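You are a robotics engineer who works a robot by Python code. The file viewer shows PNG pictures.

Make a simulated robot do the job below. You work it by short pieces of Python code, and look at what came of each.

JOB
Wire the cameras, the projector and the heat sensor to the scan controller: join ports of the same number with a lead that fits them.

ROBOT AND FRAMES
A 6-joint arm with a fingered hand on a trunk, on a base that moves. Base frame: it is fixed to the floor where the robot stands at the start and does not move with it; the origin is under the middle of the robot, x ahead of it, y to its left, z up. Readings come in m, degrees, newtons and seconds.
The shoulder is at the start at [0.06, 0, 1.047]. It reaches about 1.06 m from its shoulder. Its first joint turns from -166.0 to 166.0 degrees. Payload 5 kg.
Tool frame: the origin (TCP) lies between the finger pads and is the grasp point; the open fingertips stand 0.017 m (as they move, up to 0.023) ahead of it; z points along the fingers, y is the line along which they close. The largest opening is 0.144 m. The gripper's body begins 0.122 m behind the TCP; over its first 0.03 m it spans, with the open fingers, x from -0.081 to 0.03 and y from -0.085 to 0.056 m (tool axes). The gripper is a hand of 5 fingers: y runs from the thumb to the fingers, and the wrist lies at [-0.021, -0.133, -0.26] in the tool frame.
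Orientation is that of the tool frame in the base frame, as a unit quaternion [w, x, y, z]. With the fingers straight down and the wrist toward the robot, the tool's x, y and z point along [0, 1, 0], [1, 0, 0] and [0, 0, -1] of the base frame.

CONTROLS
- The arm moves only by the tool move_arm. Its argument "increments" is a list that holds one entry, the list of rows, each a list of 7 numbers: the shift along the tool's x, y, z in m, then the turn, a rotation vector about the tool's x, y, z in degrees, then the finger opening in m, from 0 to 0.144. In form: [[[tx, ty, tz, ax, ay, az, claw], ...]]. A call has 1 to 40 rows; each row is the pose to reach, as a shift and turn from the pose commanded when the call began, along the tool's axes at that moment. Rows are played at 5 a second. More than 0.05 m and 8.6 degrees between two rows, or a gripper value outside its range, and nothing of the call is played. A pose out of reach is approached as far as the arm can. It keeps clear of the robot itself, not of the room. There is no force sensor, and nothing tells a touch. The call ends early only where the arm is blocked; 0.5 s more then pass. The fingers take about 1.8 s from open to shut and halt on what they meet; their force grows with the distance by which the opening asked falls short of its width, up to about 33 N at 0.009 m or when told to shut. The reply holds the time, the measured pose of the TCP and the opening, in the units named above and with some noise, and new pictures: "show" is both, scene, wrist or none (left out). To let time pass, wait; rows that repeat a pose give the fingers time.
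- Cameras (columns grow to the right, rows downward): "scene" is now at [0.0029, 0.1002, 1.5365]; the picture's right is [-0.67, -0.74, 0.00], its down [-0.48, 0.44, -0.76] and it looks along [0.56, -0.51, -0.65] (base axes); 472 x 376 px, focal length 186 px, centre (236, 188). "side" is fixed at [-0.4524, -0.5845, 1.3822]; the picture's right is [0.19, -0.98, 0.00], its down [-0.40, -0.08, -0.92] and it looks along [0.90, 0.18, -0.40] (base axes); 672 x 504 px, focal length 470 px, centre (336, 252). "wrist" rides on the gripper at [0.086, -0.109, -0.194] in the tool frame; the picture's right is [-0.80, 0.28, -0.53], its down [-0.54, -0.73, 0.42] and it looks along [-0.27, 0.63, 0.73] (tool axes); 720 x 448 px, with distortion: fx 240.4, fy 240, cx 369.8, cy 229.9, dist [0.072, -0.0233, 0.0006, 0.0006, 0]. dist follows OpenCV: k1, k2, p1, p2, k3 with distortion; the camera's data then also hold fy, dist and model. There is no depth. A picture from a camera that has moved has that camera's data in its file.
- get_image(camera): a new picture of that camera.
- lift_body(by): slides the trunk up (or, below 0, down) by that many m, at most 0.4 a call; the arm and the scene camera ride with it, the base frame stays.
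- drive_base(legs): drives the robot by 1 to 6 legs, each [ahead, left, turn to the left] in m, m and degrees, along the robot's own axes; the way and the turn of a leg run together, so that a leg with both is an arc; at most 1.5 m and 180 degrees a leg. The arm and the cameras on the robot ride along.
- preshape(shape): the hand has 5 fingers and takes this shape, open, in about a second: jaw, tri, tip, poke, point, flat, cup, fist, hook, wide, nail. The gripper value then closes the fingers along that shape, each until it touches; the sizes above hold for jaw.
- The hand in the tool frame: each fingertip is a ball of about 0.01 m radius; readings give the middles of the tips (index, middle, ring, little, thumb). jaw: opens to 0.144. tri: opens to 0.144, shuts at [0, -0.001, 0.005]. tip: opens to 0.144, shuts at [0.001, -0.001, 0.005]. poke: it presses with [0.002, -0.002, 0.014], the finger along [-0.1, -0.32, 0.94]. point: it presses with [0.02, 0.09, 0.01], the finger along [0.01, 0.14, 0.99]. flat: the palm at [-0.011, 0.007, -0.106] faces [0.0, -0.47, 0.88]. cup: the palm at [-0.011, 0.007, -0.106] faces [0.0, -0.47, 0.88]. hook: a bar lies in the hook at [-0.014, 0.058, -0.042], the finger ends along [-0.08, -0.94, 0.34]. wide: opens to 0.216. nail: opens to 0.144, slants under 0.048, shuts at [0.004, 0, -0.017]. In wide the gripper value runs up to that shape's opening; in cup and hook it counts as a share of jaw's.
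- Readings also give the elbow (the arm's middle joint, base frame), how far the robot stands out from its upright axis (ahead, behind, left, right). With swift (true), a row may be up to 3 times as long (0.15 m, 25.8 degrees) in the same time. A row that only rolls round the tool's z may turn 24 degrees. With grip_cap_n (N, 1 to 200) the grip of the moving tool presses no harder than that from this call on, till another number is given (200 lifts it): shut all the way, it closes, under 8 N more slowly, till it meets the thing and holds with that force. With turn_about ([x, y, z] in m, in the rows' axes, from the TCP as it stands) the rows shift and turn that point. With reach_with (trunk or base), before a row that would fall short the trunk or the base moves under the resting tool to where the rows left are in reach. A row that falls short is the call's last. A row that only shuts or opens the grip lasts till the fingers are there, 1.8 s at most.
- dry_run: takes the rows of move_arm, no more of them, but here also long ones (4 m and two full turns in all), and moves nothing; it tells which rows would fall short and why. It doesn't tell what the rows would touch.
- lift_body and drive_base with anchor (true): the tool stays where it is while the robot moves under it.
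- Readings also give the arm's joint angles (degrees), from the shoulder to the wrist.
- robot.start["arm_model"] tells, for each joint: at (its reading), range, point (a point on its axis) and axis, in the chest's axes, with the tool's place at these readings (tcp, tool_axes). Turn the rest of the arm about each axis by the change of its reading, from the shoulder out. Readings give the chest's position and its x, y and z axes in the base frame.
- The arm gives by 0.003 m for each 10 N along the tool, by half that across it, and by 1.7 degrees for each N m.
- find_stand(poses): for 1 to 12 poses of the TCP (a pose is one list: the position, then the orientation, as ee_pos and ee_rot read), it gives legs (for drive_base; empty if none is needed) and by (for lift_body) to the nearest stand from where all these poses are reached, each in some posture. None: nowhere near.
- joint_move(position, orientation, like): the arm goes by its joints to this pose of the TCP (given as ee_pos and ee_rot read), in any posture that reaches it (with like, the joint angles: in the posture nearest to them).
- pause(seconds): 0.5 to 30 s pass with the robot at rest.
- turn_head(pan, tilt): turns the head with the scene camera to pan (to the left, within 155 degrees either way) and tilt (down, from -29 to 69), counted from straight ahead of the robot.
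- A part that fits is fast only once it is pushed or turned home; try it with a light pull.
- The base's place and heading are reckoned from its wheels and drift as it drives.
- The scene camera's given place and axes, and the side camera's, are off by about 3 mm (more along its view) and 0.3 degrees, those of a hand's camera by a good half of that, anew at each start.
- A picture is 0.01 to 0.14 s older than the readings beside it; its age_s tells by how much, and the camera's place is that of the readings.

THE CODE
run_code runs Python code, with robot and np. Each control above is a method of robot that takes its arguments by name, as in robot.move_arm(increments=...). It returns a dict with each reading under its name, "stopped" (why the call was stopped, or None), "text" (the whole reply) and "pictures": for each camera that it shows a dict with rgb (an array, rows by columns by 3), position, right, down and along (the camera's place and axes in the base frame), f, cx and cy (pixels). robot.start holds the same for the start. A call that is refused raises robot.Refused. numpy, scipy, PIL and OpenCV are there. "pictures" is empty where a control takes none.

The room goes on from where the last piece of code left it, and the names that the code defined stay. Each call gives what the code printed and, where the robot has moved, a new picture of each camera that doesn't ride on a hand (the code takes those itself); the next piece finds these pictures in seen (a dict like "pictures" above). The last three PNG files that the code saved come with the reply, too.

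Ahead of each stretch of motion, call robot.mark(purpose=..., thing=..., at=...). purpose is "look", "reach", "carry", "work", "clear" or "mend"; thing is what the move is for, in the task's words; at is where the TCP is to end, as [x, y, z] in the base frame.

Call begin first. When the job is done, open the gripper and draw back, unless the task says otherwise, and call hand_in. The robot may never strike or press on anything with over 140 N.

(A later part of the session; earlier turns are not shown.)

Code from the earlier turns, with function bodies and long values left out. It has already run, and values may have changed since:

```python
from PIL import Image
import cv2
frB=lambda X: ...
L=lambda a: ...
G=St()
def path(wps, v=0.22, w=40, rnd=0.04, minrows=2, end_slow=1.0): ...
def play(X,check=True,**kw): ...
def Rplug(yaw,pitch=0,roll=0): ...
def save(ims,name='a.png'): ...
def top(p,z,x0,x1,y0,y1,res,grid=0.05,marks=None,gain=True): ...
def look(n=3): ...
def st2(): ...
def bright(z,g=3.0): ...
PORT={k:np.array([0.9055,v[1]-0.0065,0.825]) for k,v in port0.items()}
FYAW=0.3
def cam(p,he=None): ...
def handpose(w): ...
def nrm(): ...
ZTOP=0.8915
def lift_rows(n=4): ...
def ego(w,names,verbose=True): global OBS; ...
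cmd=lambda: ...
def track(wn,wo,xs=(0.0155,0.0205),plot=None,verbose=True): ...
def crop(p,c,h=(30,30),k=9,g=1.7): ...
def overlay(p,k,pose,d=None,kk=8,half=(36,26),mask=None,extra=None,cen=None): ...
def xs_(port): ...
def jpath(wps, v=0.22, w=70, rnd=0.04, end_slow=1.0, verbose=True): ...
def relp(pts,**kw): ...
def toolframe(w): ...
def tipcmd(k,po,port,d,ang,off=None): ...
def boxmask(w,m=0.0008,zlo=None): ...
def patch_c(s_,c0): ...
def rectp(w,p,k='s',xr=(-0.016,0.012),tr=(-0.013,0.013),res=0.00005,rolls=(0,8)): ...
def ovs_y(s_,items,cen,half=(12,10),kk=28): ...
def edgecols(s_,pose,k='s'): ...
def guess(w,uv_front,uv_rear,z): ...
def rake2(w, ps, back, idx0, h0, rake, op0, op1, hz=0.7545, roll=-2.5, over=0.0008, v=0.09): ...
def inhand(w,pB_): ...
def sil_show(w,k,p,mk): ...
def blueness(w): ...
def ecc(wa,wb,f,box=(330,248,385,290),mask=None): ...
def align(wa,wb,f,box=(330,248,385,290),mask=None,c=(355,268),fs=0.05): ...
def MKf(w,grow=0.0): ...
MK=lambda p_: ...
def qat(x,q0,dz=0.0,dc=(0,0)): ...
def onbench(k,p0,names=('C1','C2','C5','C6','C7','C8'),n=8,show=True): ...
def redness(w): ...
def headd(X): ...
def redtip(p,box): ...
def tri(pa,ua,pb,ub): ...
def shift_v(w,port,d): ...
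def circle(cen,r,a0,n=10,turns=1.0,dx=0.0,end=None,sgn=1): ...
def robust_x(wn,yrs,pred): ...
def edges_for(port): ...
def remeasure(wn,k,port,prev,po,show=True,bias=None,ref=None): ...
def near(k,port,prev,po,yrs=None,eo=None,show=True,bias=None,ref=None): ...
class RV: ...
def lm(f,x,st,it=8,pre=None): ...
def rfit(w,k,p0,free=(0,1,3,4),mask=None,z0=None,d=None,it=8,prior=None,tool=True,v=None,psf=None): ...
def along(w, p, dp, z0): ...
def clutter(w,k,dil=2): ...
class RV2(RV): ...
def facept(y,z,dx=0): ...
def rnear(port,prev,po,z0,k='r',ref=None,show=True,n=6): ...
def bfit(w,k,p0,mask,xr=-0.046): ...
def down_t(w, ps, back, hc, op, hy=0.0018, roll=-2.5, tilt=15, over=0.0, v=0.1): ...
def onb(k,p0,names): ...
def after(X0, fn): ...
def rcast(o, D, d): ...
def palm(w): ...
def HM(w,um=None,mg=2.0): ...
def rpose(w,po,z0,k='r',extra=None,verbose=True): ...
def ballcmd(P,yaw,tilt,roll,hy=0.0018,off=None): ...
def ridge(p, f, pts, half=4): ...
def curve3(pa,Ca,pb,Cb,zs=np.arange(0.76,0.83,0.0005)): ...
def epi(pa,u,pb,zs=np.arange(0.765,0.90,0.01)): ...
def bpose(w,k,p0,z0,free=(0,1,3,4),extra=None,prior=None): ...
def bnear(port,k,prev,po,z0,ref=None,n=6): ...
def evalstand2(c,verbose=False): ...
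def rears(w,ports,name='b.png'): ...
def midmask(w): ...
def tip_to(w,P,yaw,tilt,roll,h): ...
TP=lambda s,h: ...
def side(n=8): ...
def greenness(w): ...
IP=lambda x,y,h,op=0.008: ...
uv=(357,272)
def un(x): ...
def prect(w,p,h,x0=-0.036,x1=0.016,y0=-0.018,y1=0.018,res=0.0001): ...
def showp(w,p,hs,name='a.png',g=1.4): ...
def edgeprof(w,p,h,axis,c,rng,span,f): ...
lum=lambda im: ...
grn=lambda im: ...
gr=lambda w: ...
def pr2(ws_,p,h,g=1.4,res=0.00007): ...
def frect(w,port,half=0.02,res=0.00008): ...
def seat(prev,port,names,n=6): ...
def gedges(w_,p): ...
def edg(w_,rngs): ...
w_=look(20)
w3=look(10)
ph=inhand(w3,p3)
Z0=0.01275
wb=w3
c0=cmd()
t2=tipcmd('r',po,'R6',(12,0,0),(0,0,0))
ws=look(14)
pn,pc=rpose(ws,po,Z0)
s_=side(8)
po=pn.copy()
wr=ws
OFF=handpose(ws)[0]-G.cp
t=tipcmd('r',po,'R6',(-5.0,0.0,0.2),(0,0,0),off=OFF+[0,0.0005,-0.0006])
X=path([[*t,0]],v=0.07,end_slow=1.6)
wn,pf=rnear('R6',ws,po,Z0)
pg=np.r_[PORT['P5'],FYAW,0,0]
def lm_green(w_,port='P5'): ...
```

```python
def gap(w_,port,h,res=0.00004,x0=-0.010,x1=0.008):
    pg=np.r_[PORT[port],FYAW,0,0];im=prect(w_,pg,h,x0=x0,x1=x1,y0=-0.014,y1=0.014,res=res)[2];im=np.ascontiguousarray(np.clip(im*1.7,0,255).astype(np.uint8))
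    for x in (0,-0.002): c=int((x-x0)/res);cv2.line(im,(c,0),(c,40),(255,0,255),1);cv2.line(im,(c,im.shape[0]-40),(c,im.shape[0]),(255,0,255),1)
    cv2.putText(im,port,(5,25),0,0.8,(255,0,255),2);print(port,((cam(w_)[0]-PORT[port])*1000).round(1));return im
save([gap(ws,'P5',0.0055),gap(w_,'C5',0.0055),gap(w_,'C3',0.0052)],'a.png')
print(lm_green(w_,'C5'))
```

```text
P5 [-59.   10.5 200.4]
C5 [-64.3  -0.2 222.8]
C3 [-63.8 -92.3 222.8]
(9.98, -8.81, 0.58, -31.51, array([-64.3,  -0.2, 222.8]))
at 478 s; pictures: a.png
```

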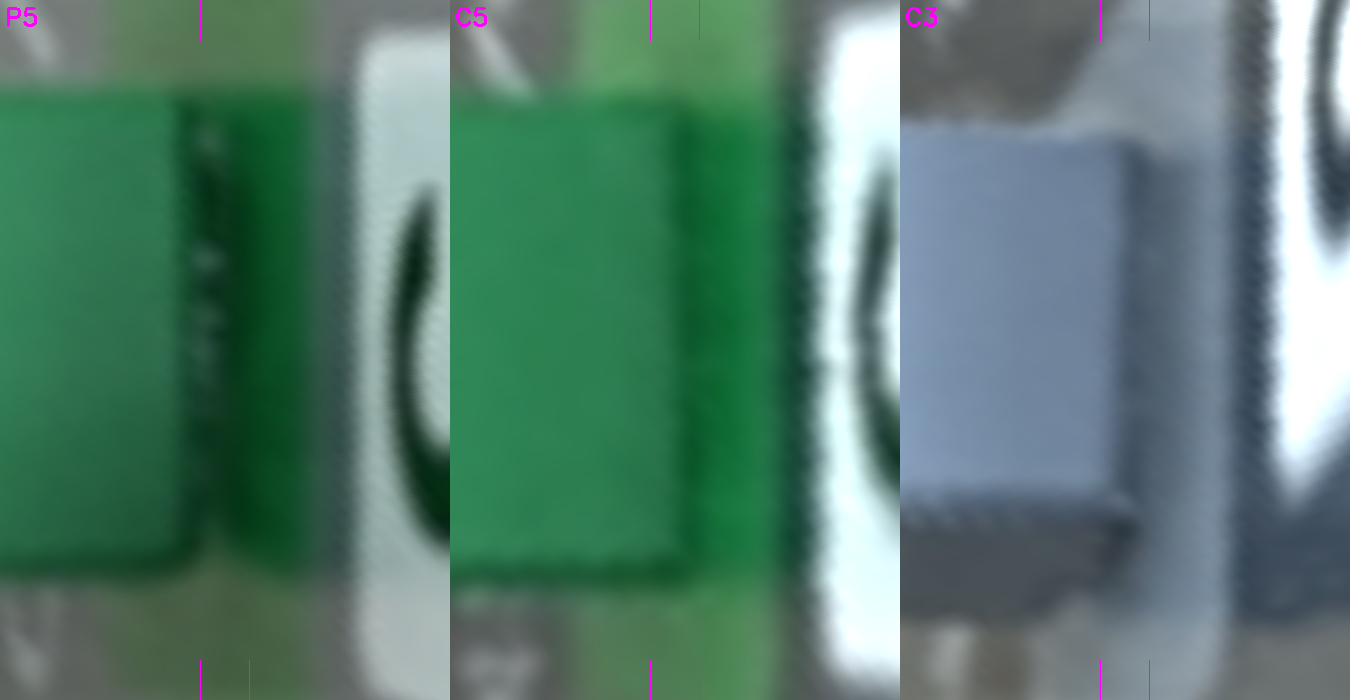

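```python
robot.mark(purpose='work',thing='red power plug into right camera port 6',at=L(frB(G.cp+0.015*nrm())))
relp([(0.9,-1.1,-0.4),(2.0,-1.7,-0.6)],grip_cap_n=20)
wn,pf=rnear('R6',wn,po,Z0);print(lm_green(wn))
```

```text
in hand [22.52  3.74  8.53] [ -0.  -12.8] colour pitch -13.8 +- 0.7 (3.45, 1.46)
dev [ 4.2 -0.2 -0.4] tips [  5.9  10.5 -15.    2.6 -14.3 -17.8] hand-cmd [ 6.01 -0.16  0.55] edge [0.96 1.06 1.34] cam x 7.1
plug change [0.29 0.19 0.76] >> tip [-1.47 -0.44  0.78] [ 1.1 -0.1  0.3] if unmoved [-1.76 -0.76  0.77]
(11.77, -7.9, 1.93, -30.23, array([  7.3,   7.5, 199.8]))
at 479 s; pictures: scene, side, a.png
```

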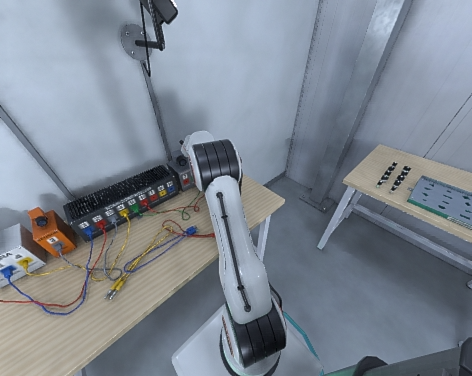

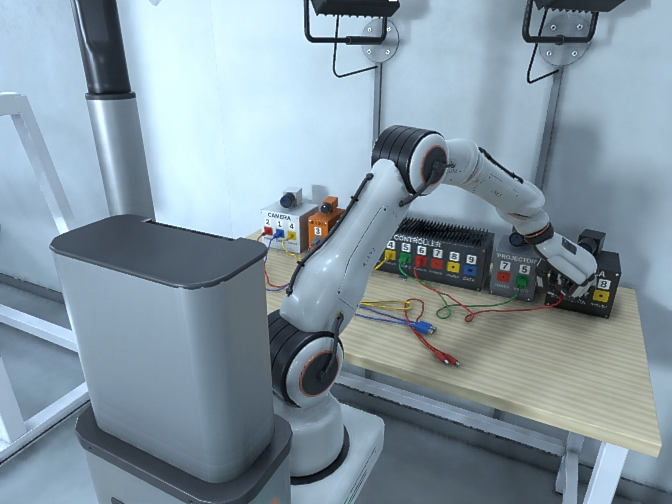

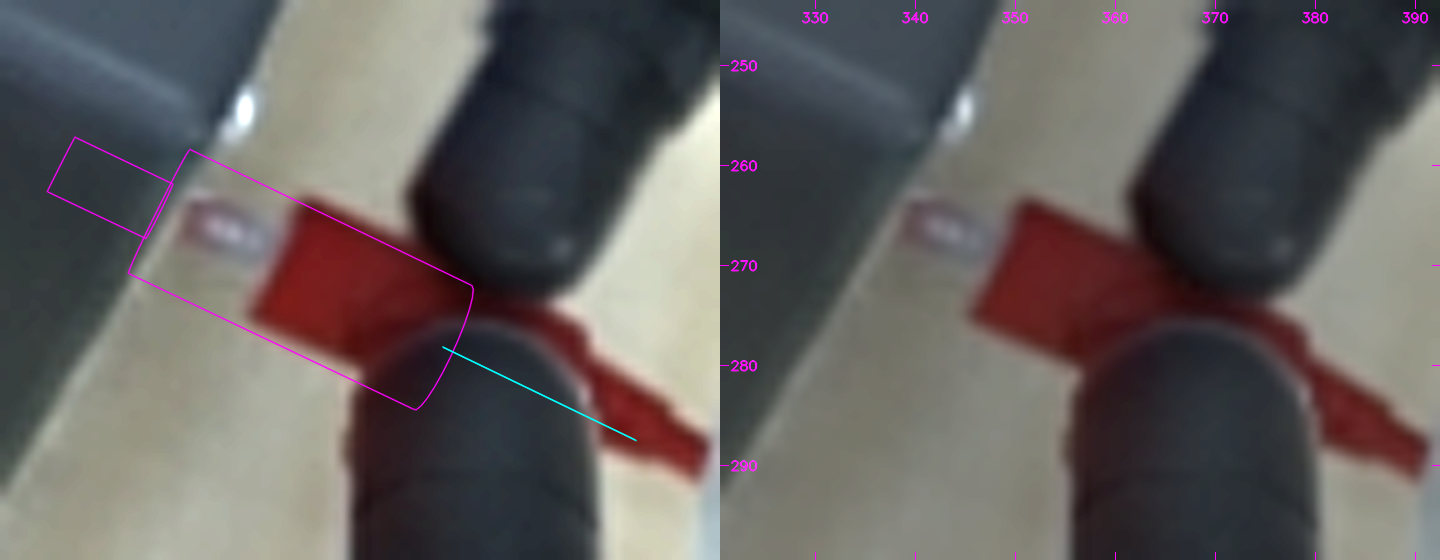

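```python
relp([(0.6,0.5,-0.1),(2.2,0.6,-0.2),(3.8,0.6,-0.2),(5.2,0.6,-0.2)])
wn,pf=rnear('R6',wn,pf,Z0);print(lm_green(wn))
```

```text
in hand [22.47  3.9   8.54] [ -0.3 -12.8] colour pitch -9.3 +- 0.9 (2.57, 1.5)
dev [4.6 0.5 1.6] tips [  5.6  10.2 -14.3   3.7 -15.3 -17.8] hand-cmd [6.41 1.91 2.38] edge [2.26 2.74 3.06] cam x 12.8
plug change [-0.05  0.17 -0.26] >> tip [4.07 2.33 2.43] [ 0.9 -0.1  0.6] if unmoved [4.12 2.2  2.43]
(12.57, -7.24, 2.67, -30.77, array([ 12.9,   9.3, 201.9]))
at 480 s; pictures: scene, side, a.png
```

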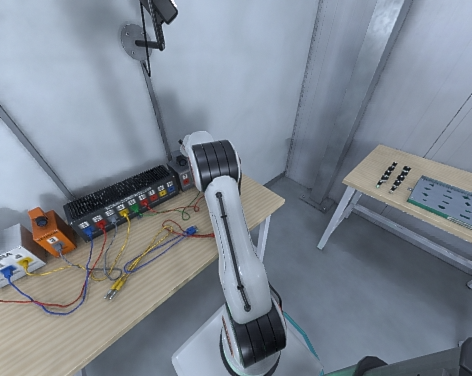

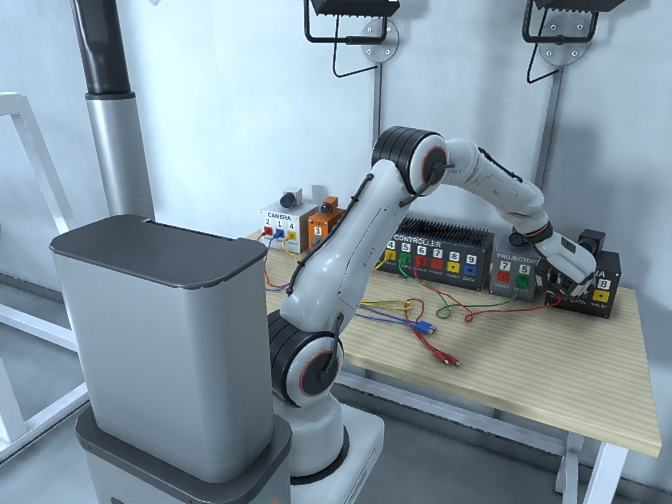

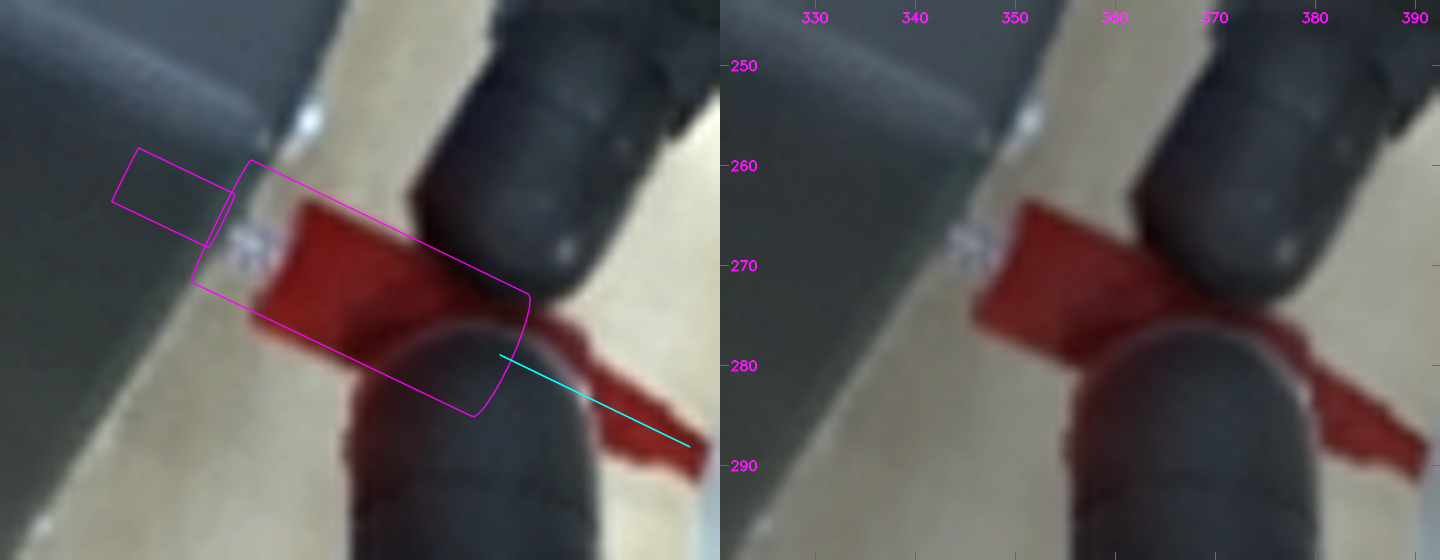

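```python
relp([(1.5,-0.1,-0.1),(4,-0.1,-0.2),(7,0,-0.3),(9.6,0.2,-0.3),(11.5,0.3,-0.3)],grip_cap_n=28)
wa=seat(wn,'R6',['P5','R6']);print(lm_green(wa),edg(wa,[(-0.65,-0.64),(-0.72,-0.71),(-0.76,-0.75)]))
```

```text
dev [-2.7 -2.1  0.4] tips [  5.8  10.2 -15.1   0.4 -14.3 -17.9] hand-cmd [-0.88 -0.85  0.84]
(11.98, -7.73, 2.12, -30.79, array([ 17. ,   6.8, 200.1])) [np.float64(0.88), np.float64(0.98), np.float64(1.11)]
at 482 s; pictures: scene, side, b.png, a.png
```

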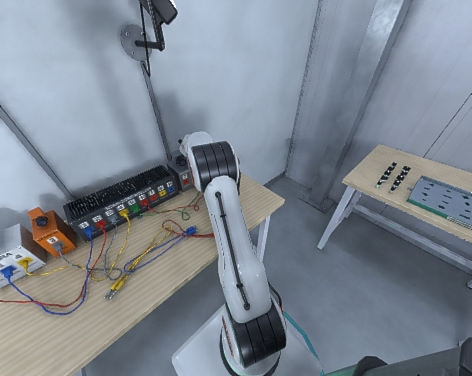

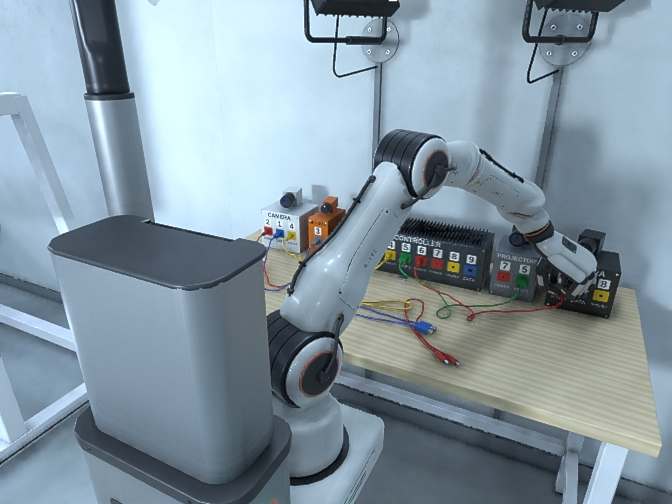

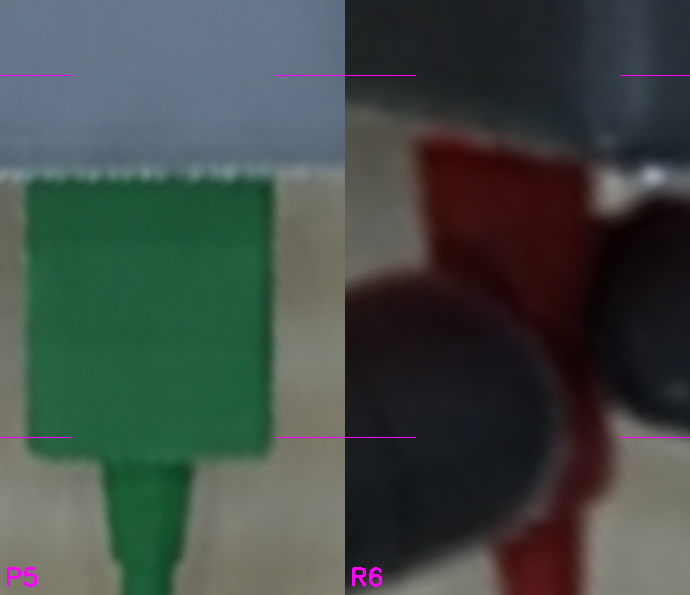

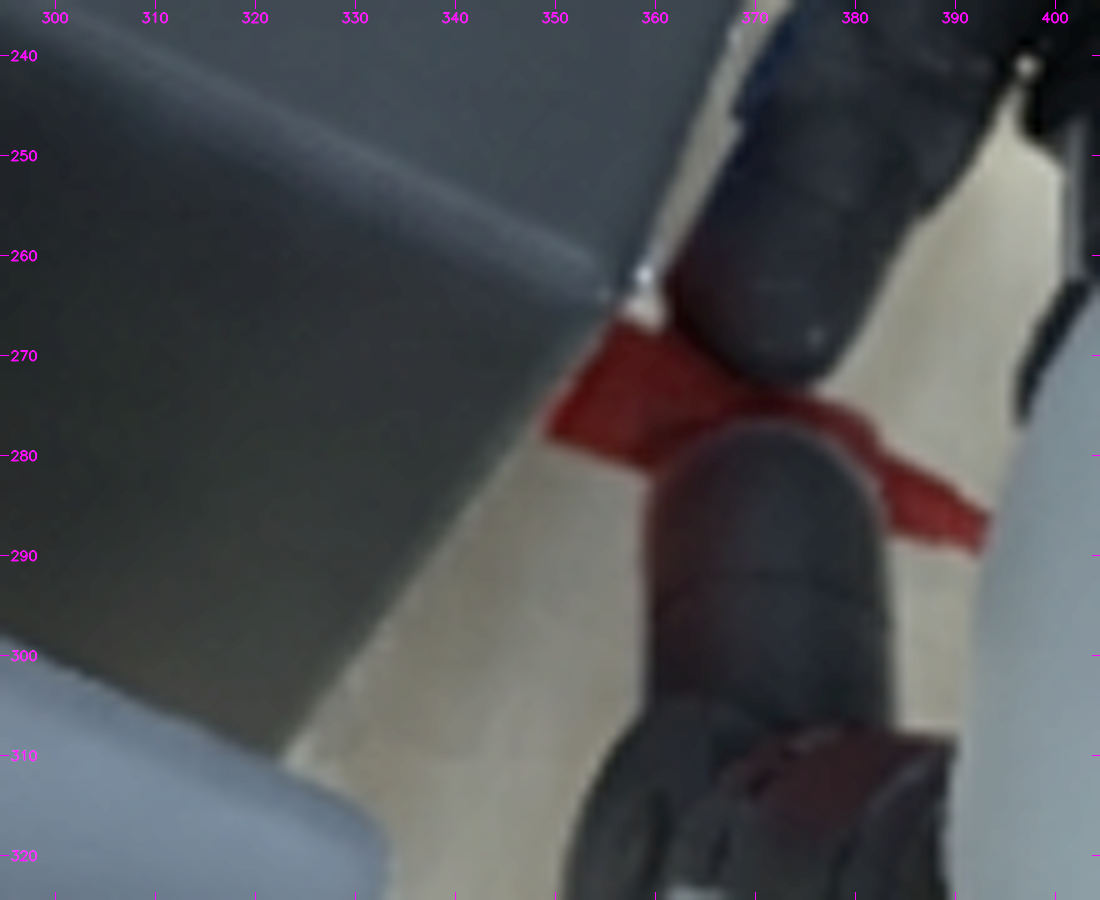

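```python
relp([(-0.5,1.2,-0.2,-1.5,0,0),(0,2.2,-0.4,-3,0,0),(1.5,2.4,-0.4,-3,0,0),(3.0,2.5,-0.4,-3,0,0)])
wa=seat(wa,'R6',['P5','R6']);print(lm_green(wa),edg(wa,[(-0.65,-0.64),(-0.72,-0.71),(-0.76,-0.75)]))
```

```text
dev [-3.  -2.6  0.5] tips [  5.8  10.2 -15.1  -1.2 -14.3 -17.9] hand-cmd [-1.13 -1.65  1.66]
(11.95, -7.81, 2.07, -29.85, array([ 25.1,   6.1, 200.7])) [np.float64(1.7), np.float64(1.5), np.float64(1.9)]
at 483 s; pictures: scene, side, b.png, a.png
```

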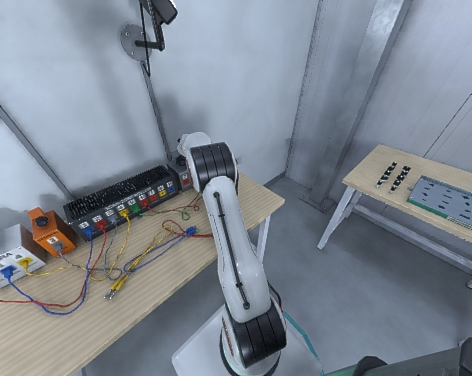

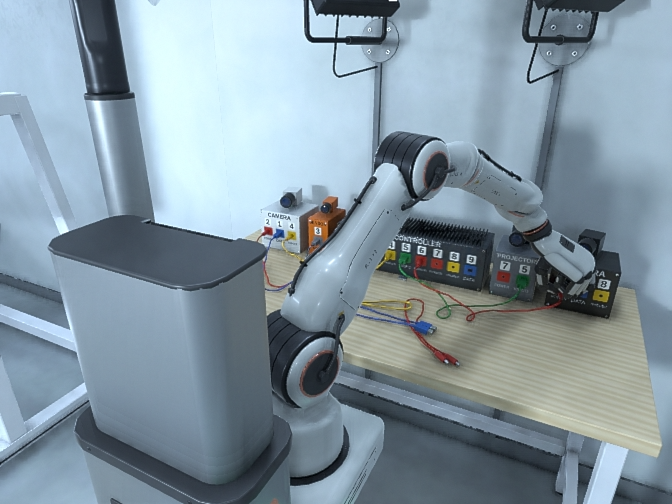

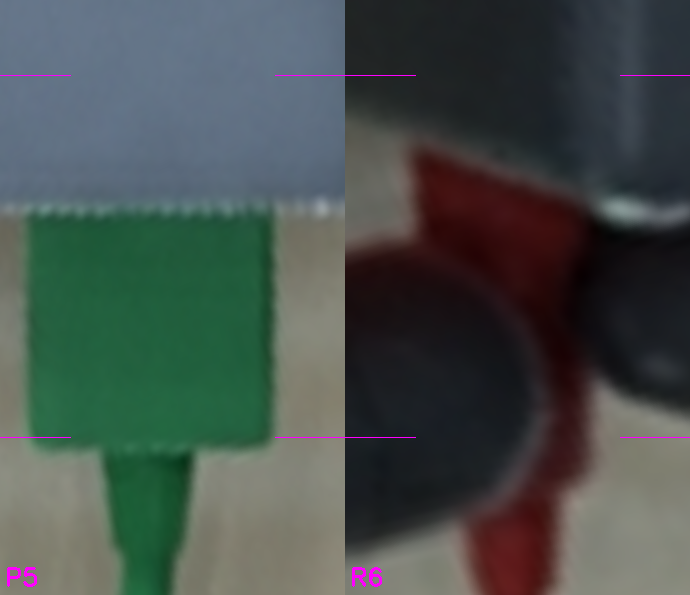

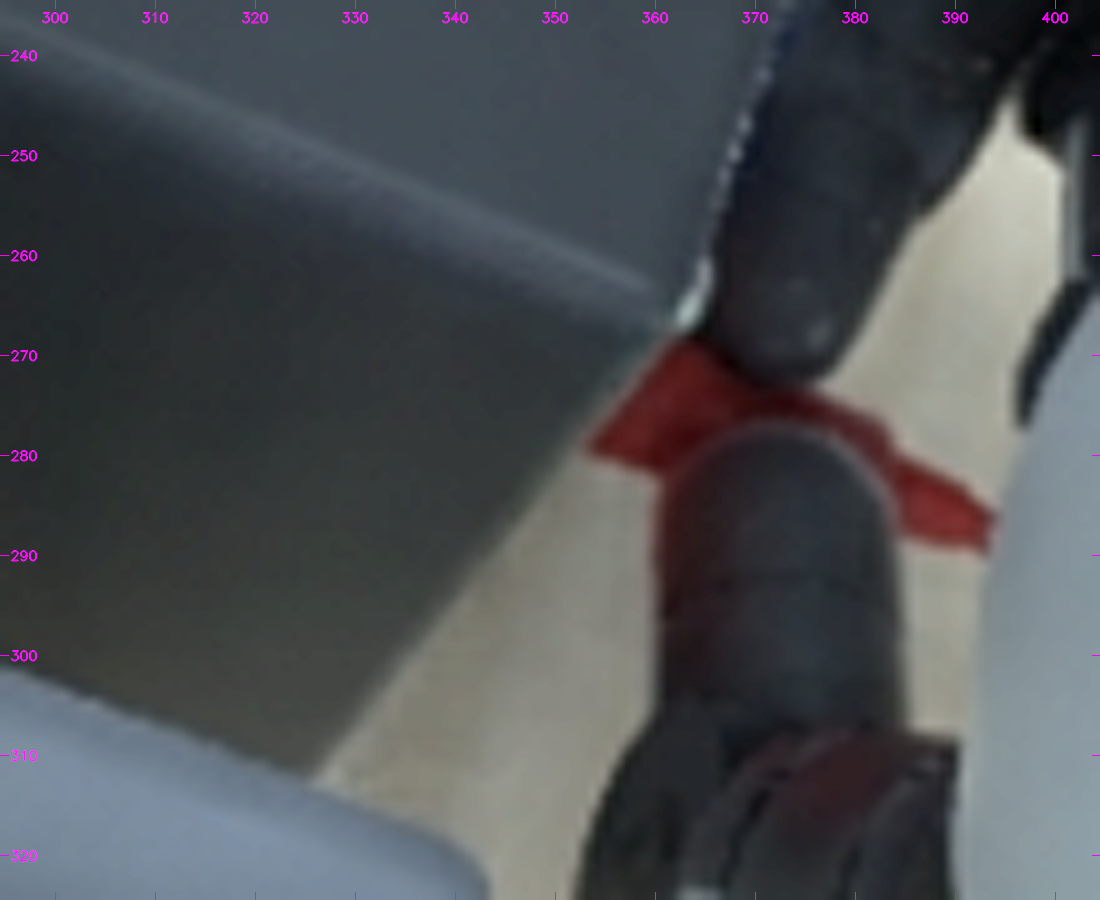

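```python
relp([(-1.2,0,-1.2),(-1.2,0.2,-2.2),(-0.3,0.3,-2.4),(0.5,0.3,-2.2)])
wa=seat(wa,'R6',['P5','R6']);print(lm_green(wa),edg(wa,[(-0.65,-0.64),(-0.72,-0.71),(-0.76,-0.75)]))
```

```text
dev [-3.  -3.   2.2] tips [  5.8  10.2 -15.1  -1.2 -14.3 -17.9] hand-cmd [-1.19 -2.17  3.05]
(11.72, -7.94, 1.89, -29.69, array([ 25.3,   6.1, 199.8])) [np.float64(1.66), np.float64(1.43), np.float64(1.93)]
at 484 s; pictures: scene, side, b.png, a.png
```

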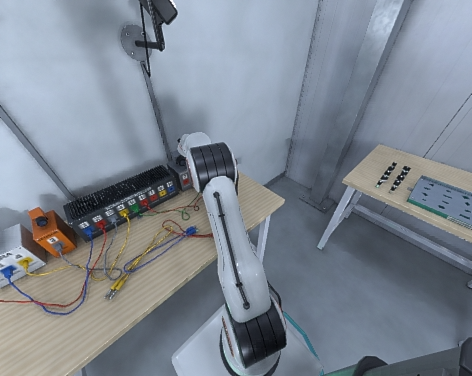

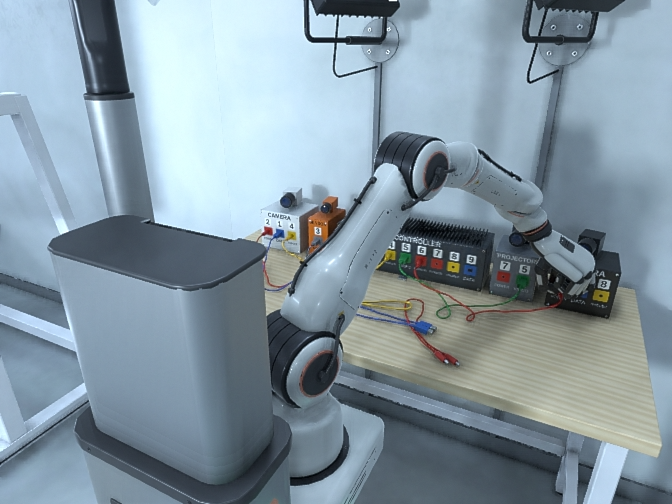

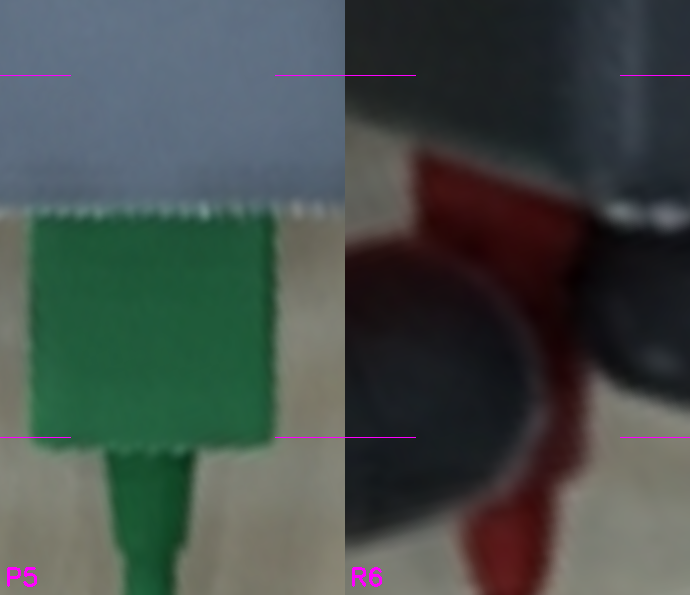

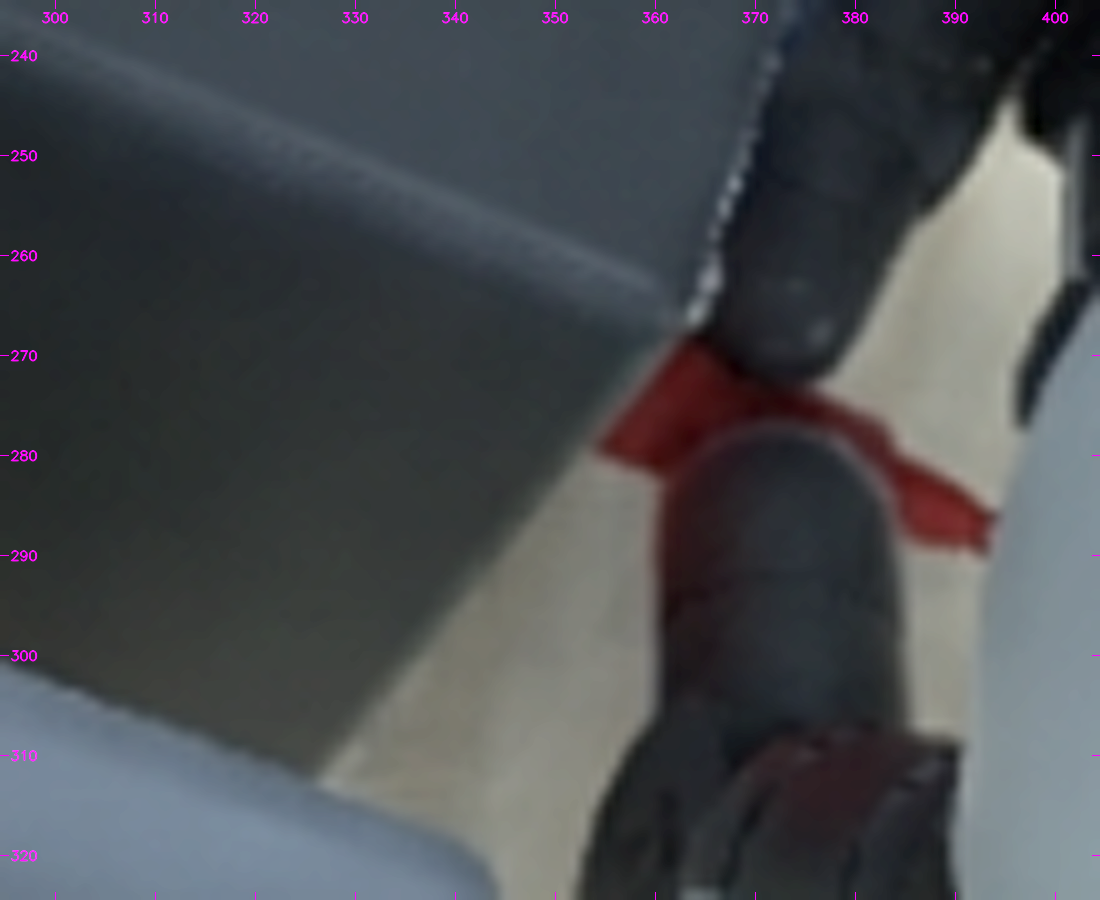

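```python
print(G.mpar-G.cpar)
Rf=Rplug(FYAW);c0=cmd();ce=c0.copy();ce[:3]-=Rf@np.array([15.0,3.1,-2.9])/1000;ce[3]+=3
t=ce.copy();t[:3]+=Rf@np.array([-18.0,0,0.8])/1000;t[3]-=0.9
a=c0.copy();a[:3]+=Rf@np.array([-4.5,-1.2,1.2])/1000;a[3]+=1;b=ce.copy();b[:3]+=Rf@np.array([4.5,0,0.3])/1000;b[3]-=0.9
robot.mark(purpose='mend',thing='red power plug in right camera port 6',at=L(frB(t[:3])))
play([[*a,0],[*b,0],[*b,0.02]],grip_cap_n=5)
play(path([[*t,0.016]],v=0.05))
wn2=look(8);wn2['corr']=wa['corr'].copy()
for i in range(2): track(wn2,ws,xs=xs_('R6'),verbose=False)
st2();print(lm_green(wn2));rears(wn2,['P5','R6'],'b.png');Image.fromarray(crop(wn2,(350,275),(50,40),10,1.6)).save('a.png')
```

```text
[-0.236   0.2005  0.2886]
t 487.0 tcp [ 0.8651 -0.7243  0.8076] [ 0.37 13.01  1.33] dev mm [ 4.8 -1.2 -0.5] [0.31 0.26 0.1 ] open 0.0158 tips [  4.   18.9 -15.    3.2 -18.8 -18. ]
(12.03, -7.74, 2.14, -29.1, array([ -4.8,   7.6, 201.3]))
at 487 s; pictures: scene, side, b.png, a.png
```

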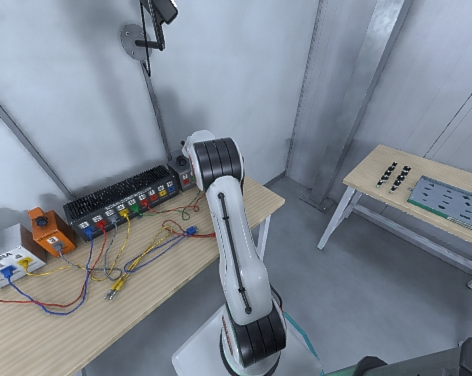

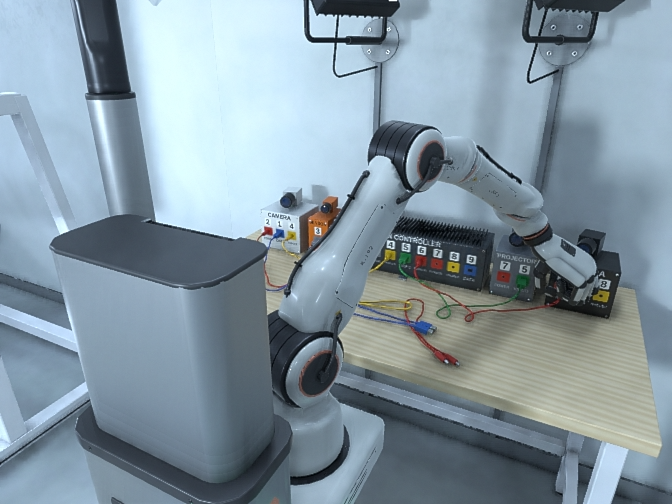

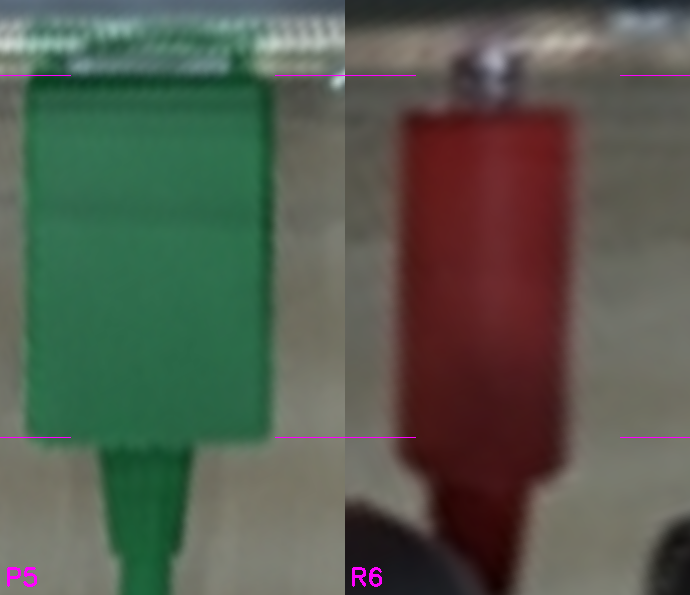

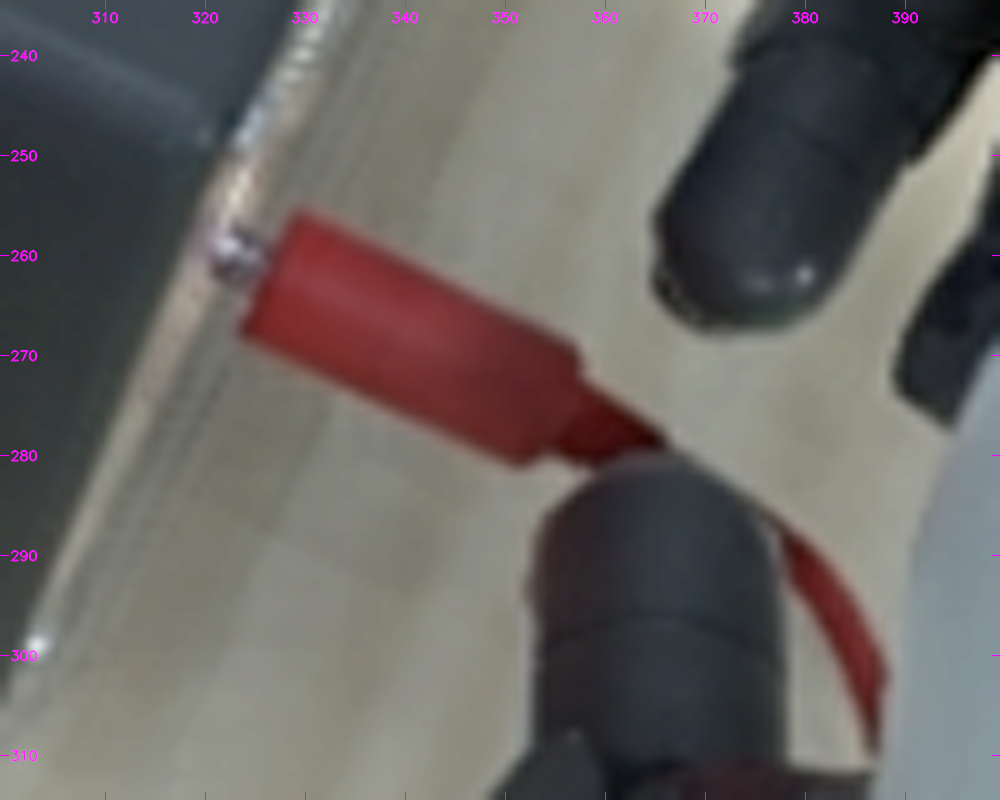

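```python
o,R=handpose(wn2)
for tp in G.tips*[1,-1,-1]: print(((o+R@tp-PORT['R6'])*1000).round(1))
p0=np.r_[PORT['R6']+[-0.003,0.001,0.0008],FYAW,0,0];p_,rm=bfit(wn2,'r',p0,HM(wn2)|boxmask(wn2,0.002));print(((p_[:3]-PORT['R6'])*1000).round(2),p_[3:],rm);ph_=inhand(wn2,p_);print((ph_[:3]*1000).round(1),ph_[3:].round(1))
R_=Rplug(*ph_[3:]);print('axis at pinch',((ph_[:3]-R_[:,0]*(ph_[0]-0.004)/R_[0,0])*1000).round(1))
```

```text
[-42.9 -22.9   3.4]
[-44.6  14.6   7.4]
[-2.89  1.66  0.8 ] [-1.1577  0.      0.    ] (4.08, 1.29)
[42.4  5.4  2.5] [ -1.5 -13.1  -2.2]
axis at pinch [ 4.   6.4 11.4]
at 487 s; pictures: none, as the robot has not moved
```

```python
robot.mark(purpose='work',thing='press red power plug home in right camera port 6',at=L(frB(G.cp+0.014*nrm())))
c0=cmd();c0[:3]+=Rf@np.array([3.5,2.0,-0.6])/1000
play([[*c0,0.010],[*c0,0.0]],grip_cap_n=6)
relp([(1.5,0.2,-0.1),(4,0.6,-0.4),(6.5,1.1,-0.7),(9,1.6,-1.0)],grip_cap_n=22)
wa=seat(wn2,'R6',['P5','R6']);print(lm_green(wa))
```

```text
dev [-5.7 -2.5 -1.9] tips [  6.9   9.8 -13.5   2.6  -9.8 -18.5] hand-cmd [-3.82 -3.06 -2.3 ]
(10.71, -8.83, 0.94, -30.49, array([  0.9,   8.6, 195.4]))
at 490 s; pictures: scene, side, b.png, a.png
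```

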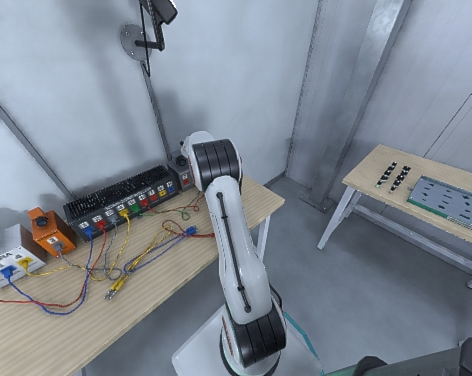

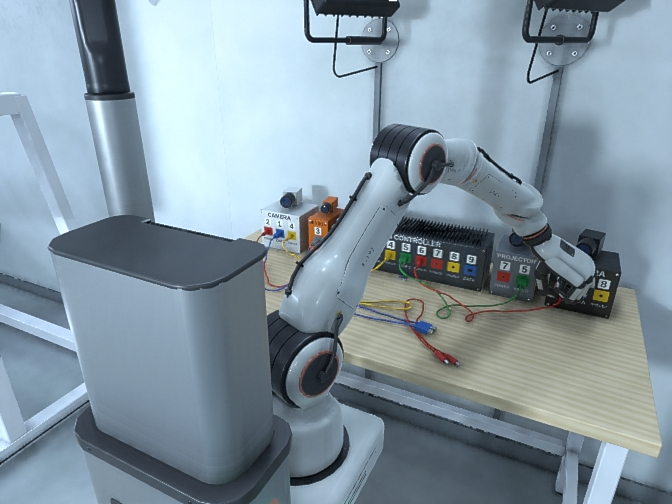

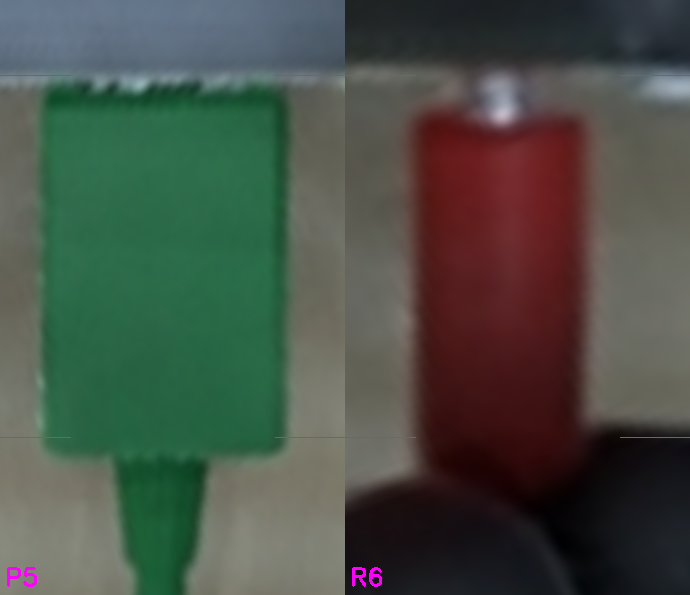

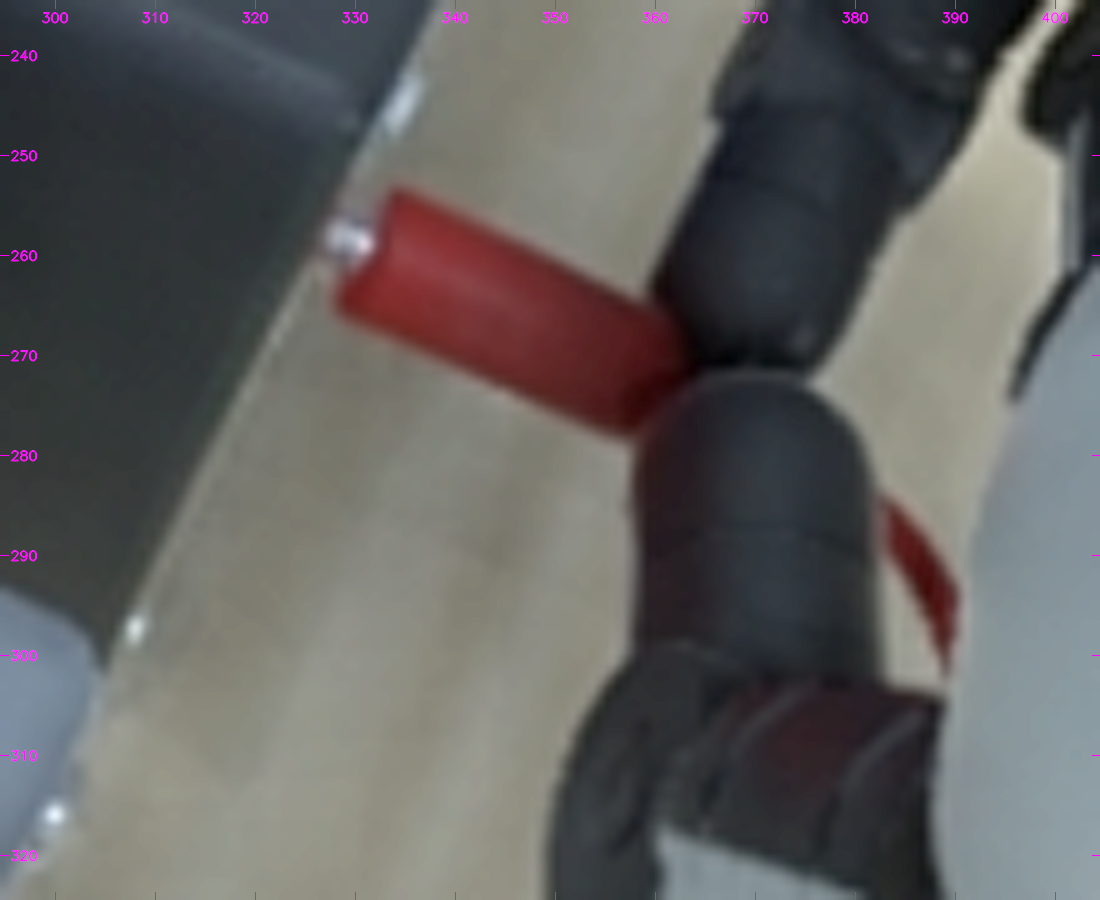

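```python
relp([(-3,-0.4,1.0),(-4,-0.6,2.8),(-3.5,-0.6,4.0),(-2.5,-0.5,4.6)])
wa=seat(wa,'R6',['P5','R6']);print(lm_green(wa))
```

```text
dev [-0.4 -1.3 -2.6] tips [  6.9   9.8 -13.5   3.1 -10.1 -18.2] hand-cmd [ 1.38 -0.44 -3.09]
(11.56, -8.17, 1.7, -30.22, array([  4.3,   9.8, 199.5]))
at 491 s; pictures: scene, side, b.png, a.png
```

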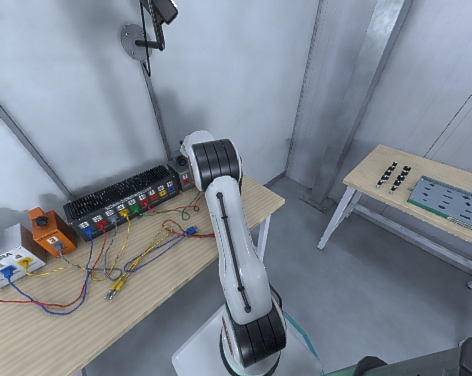

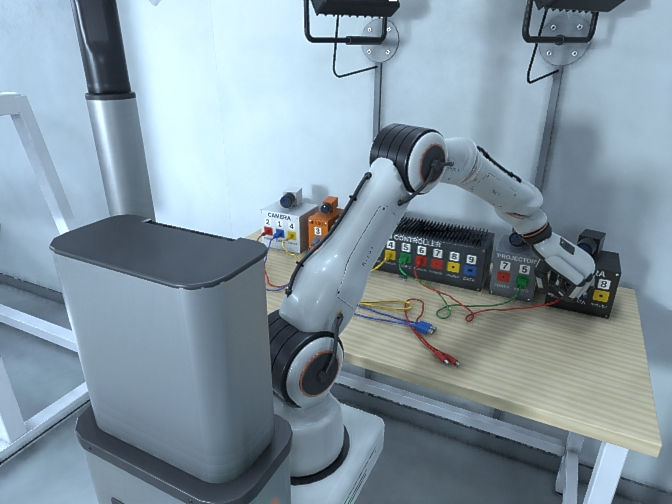

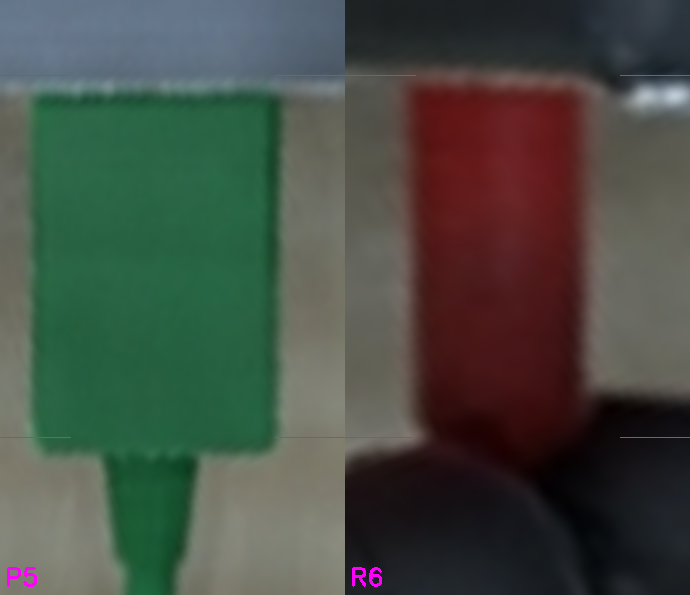

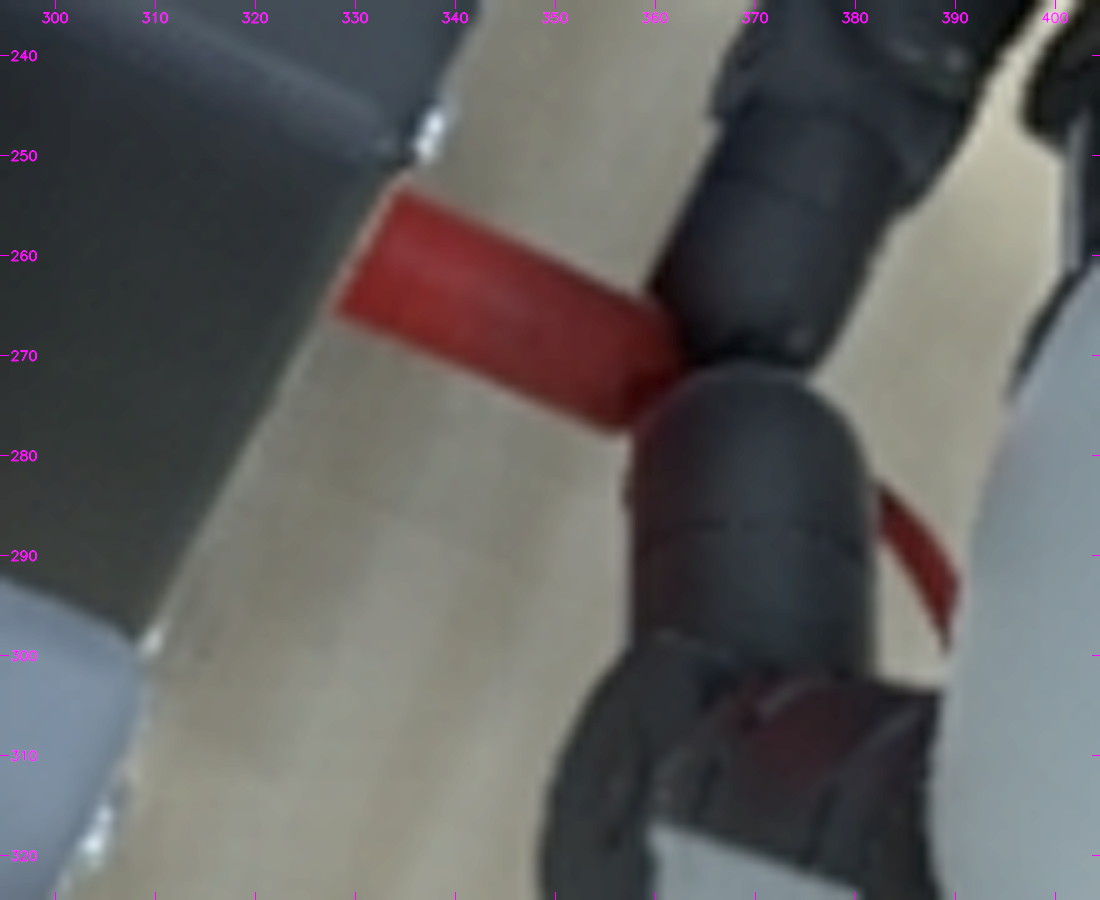

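```python
relp([(0.3,0,1.1),(1.5,0.1,1.5),(3.0,0.3,1.6)])
wa=seat(wa,'R6',['P5','R6']);print(lm_green(wa))
```

```text
dev [-3.8 -0.5 -3.3] tips [  6.9   9.8 -13.5   3.1 -10.1 -18.2] hand-cmd [-1.98 -1.4  -4.27]
(10.85, -8.76, 1.04, -30.67, array([  4.4,   9.9, 199.5]))
at 492 s; pictures: scene, side, b.png, a.png
```

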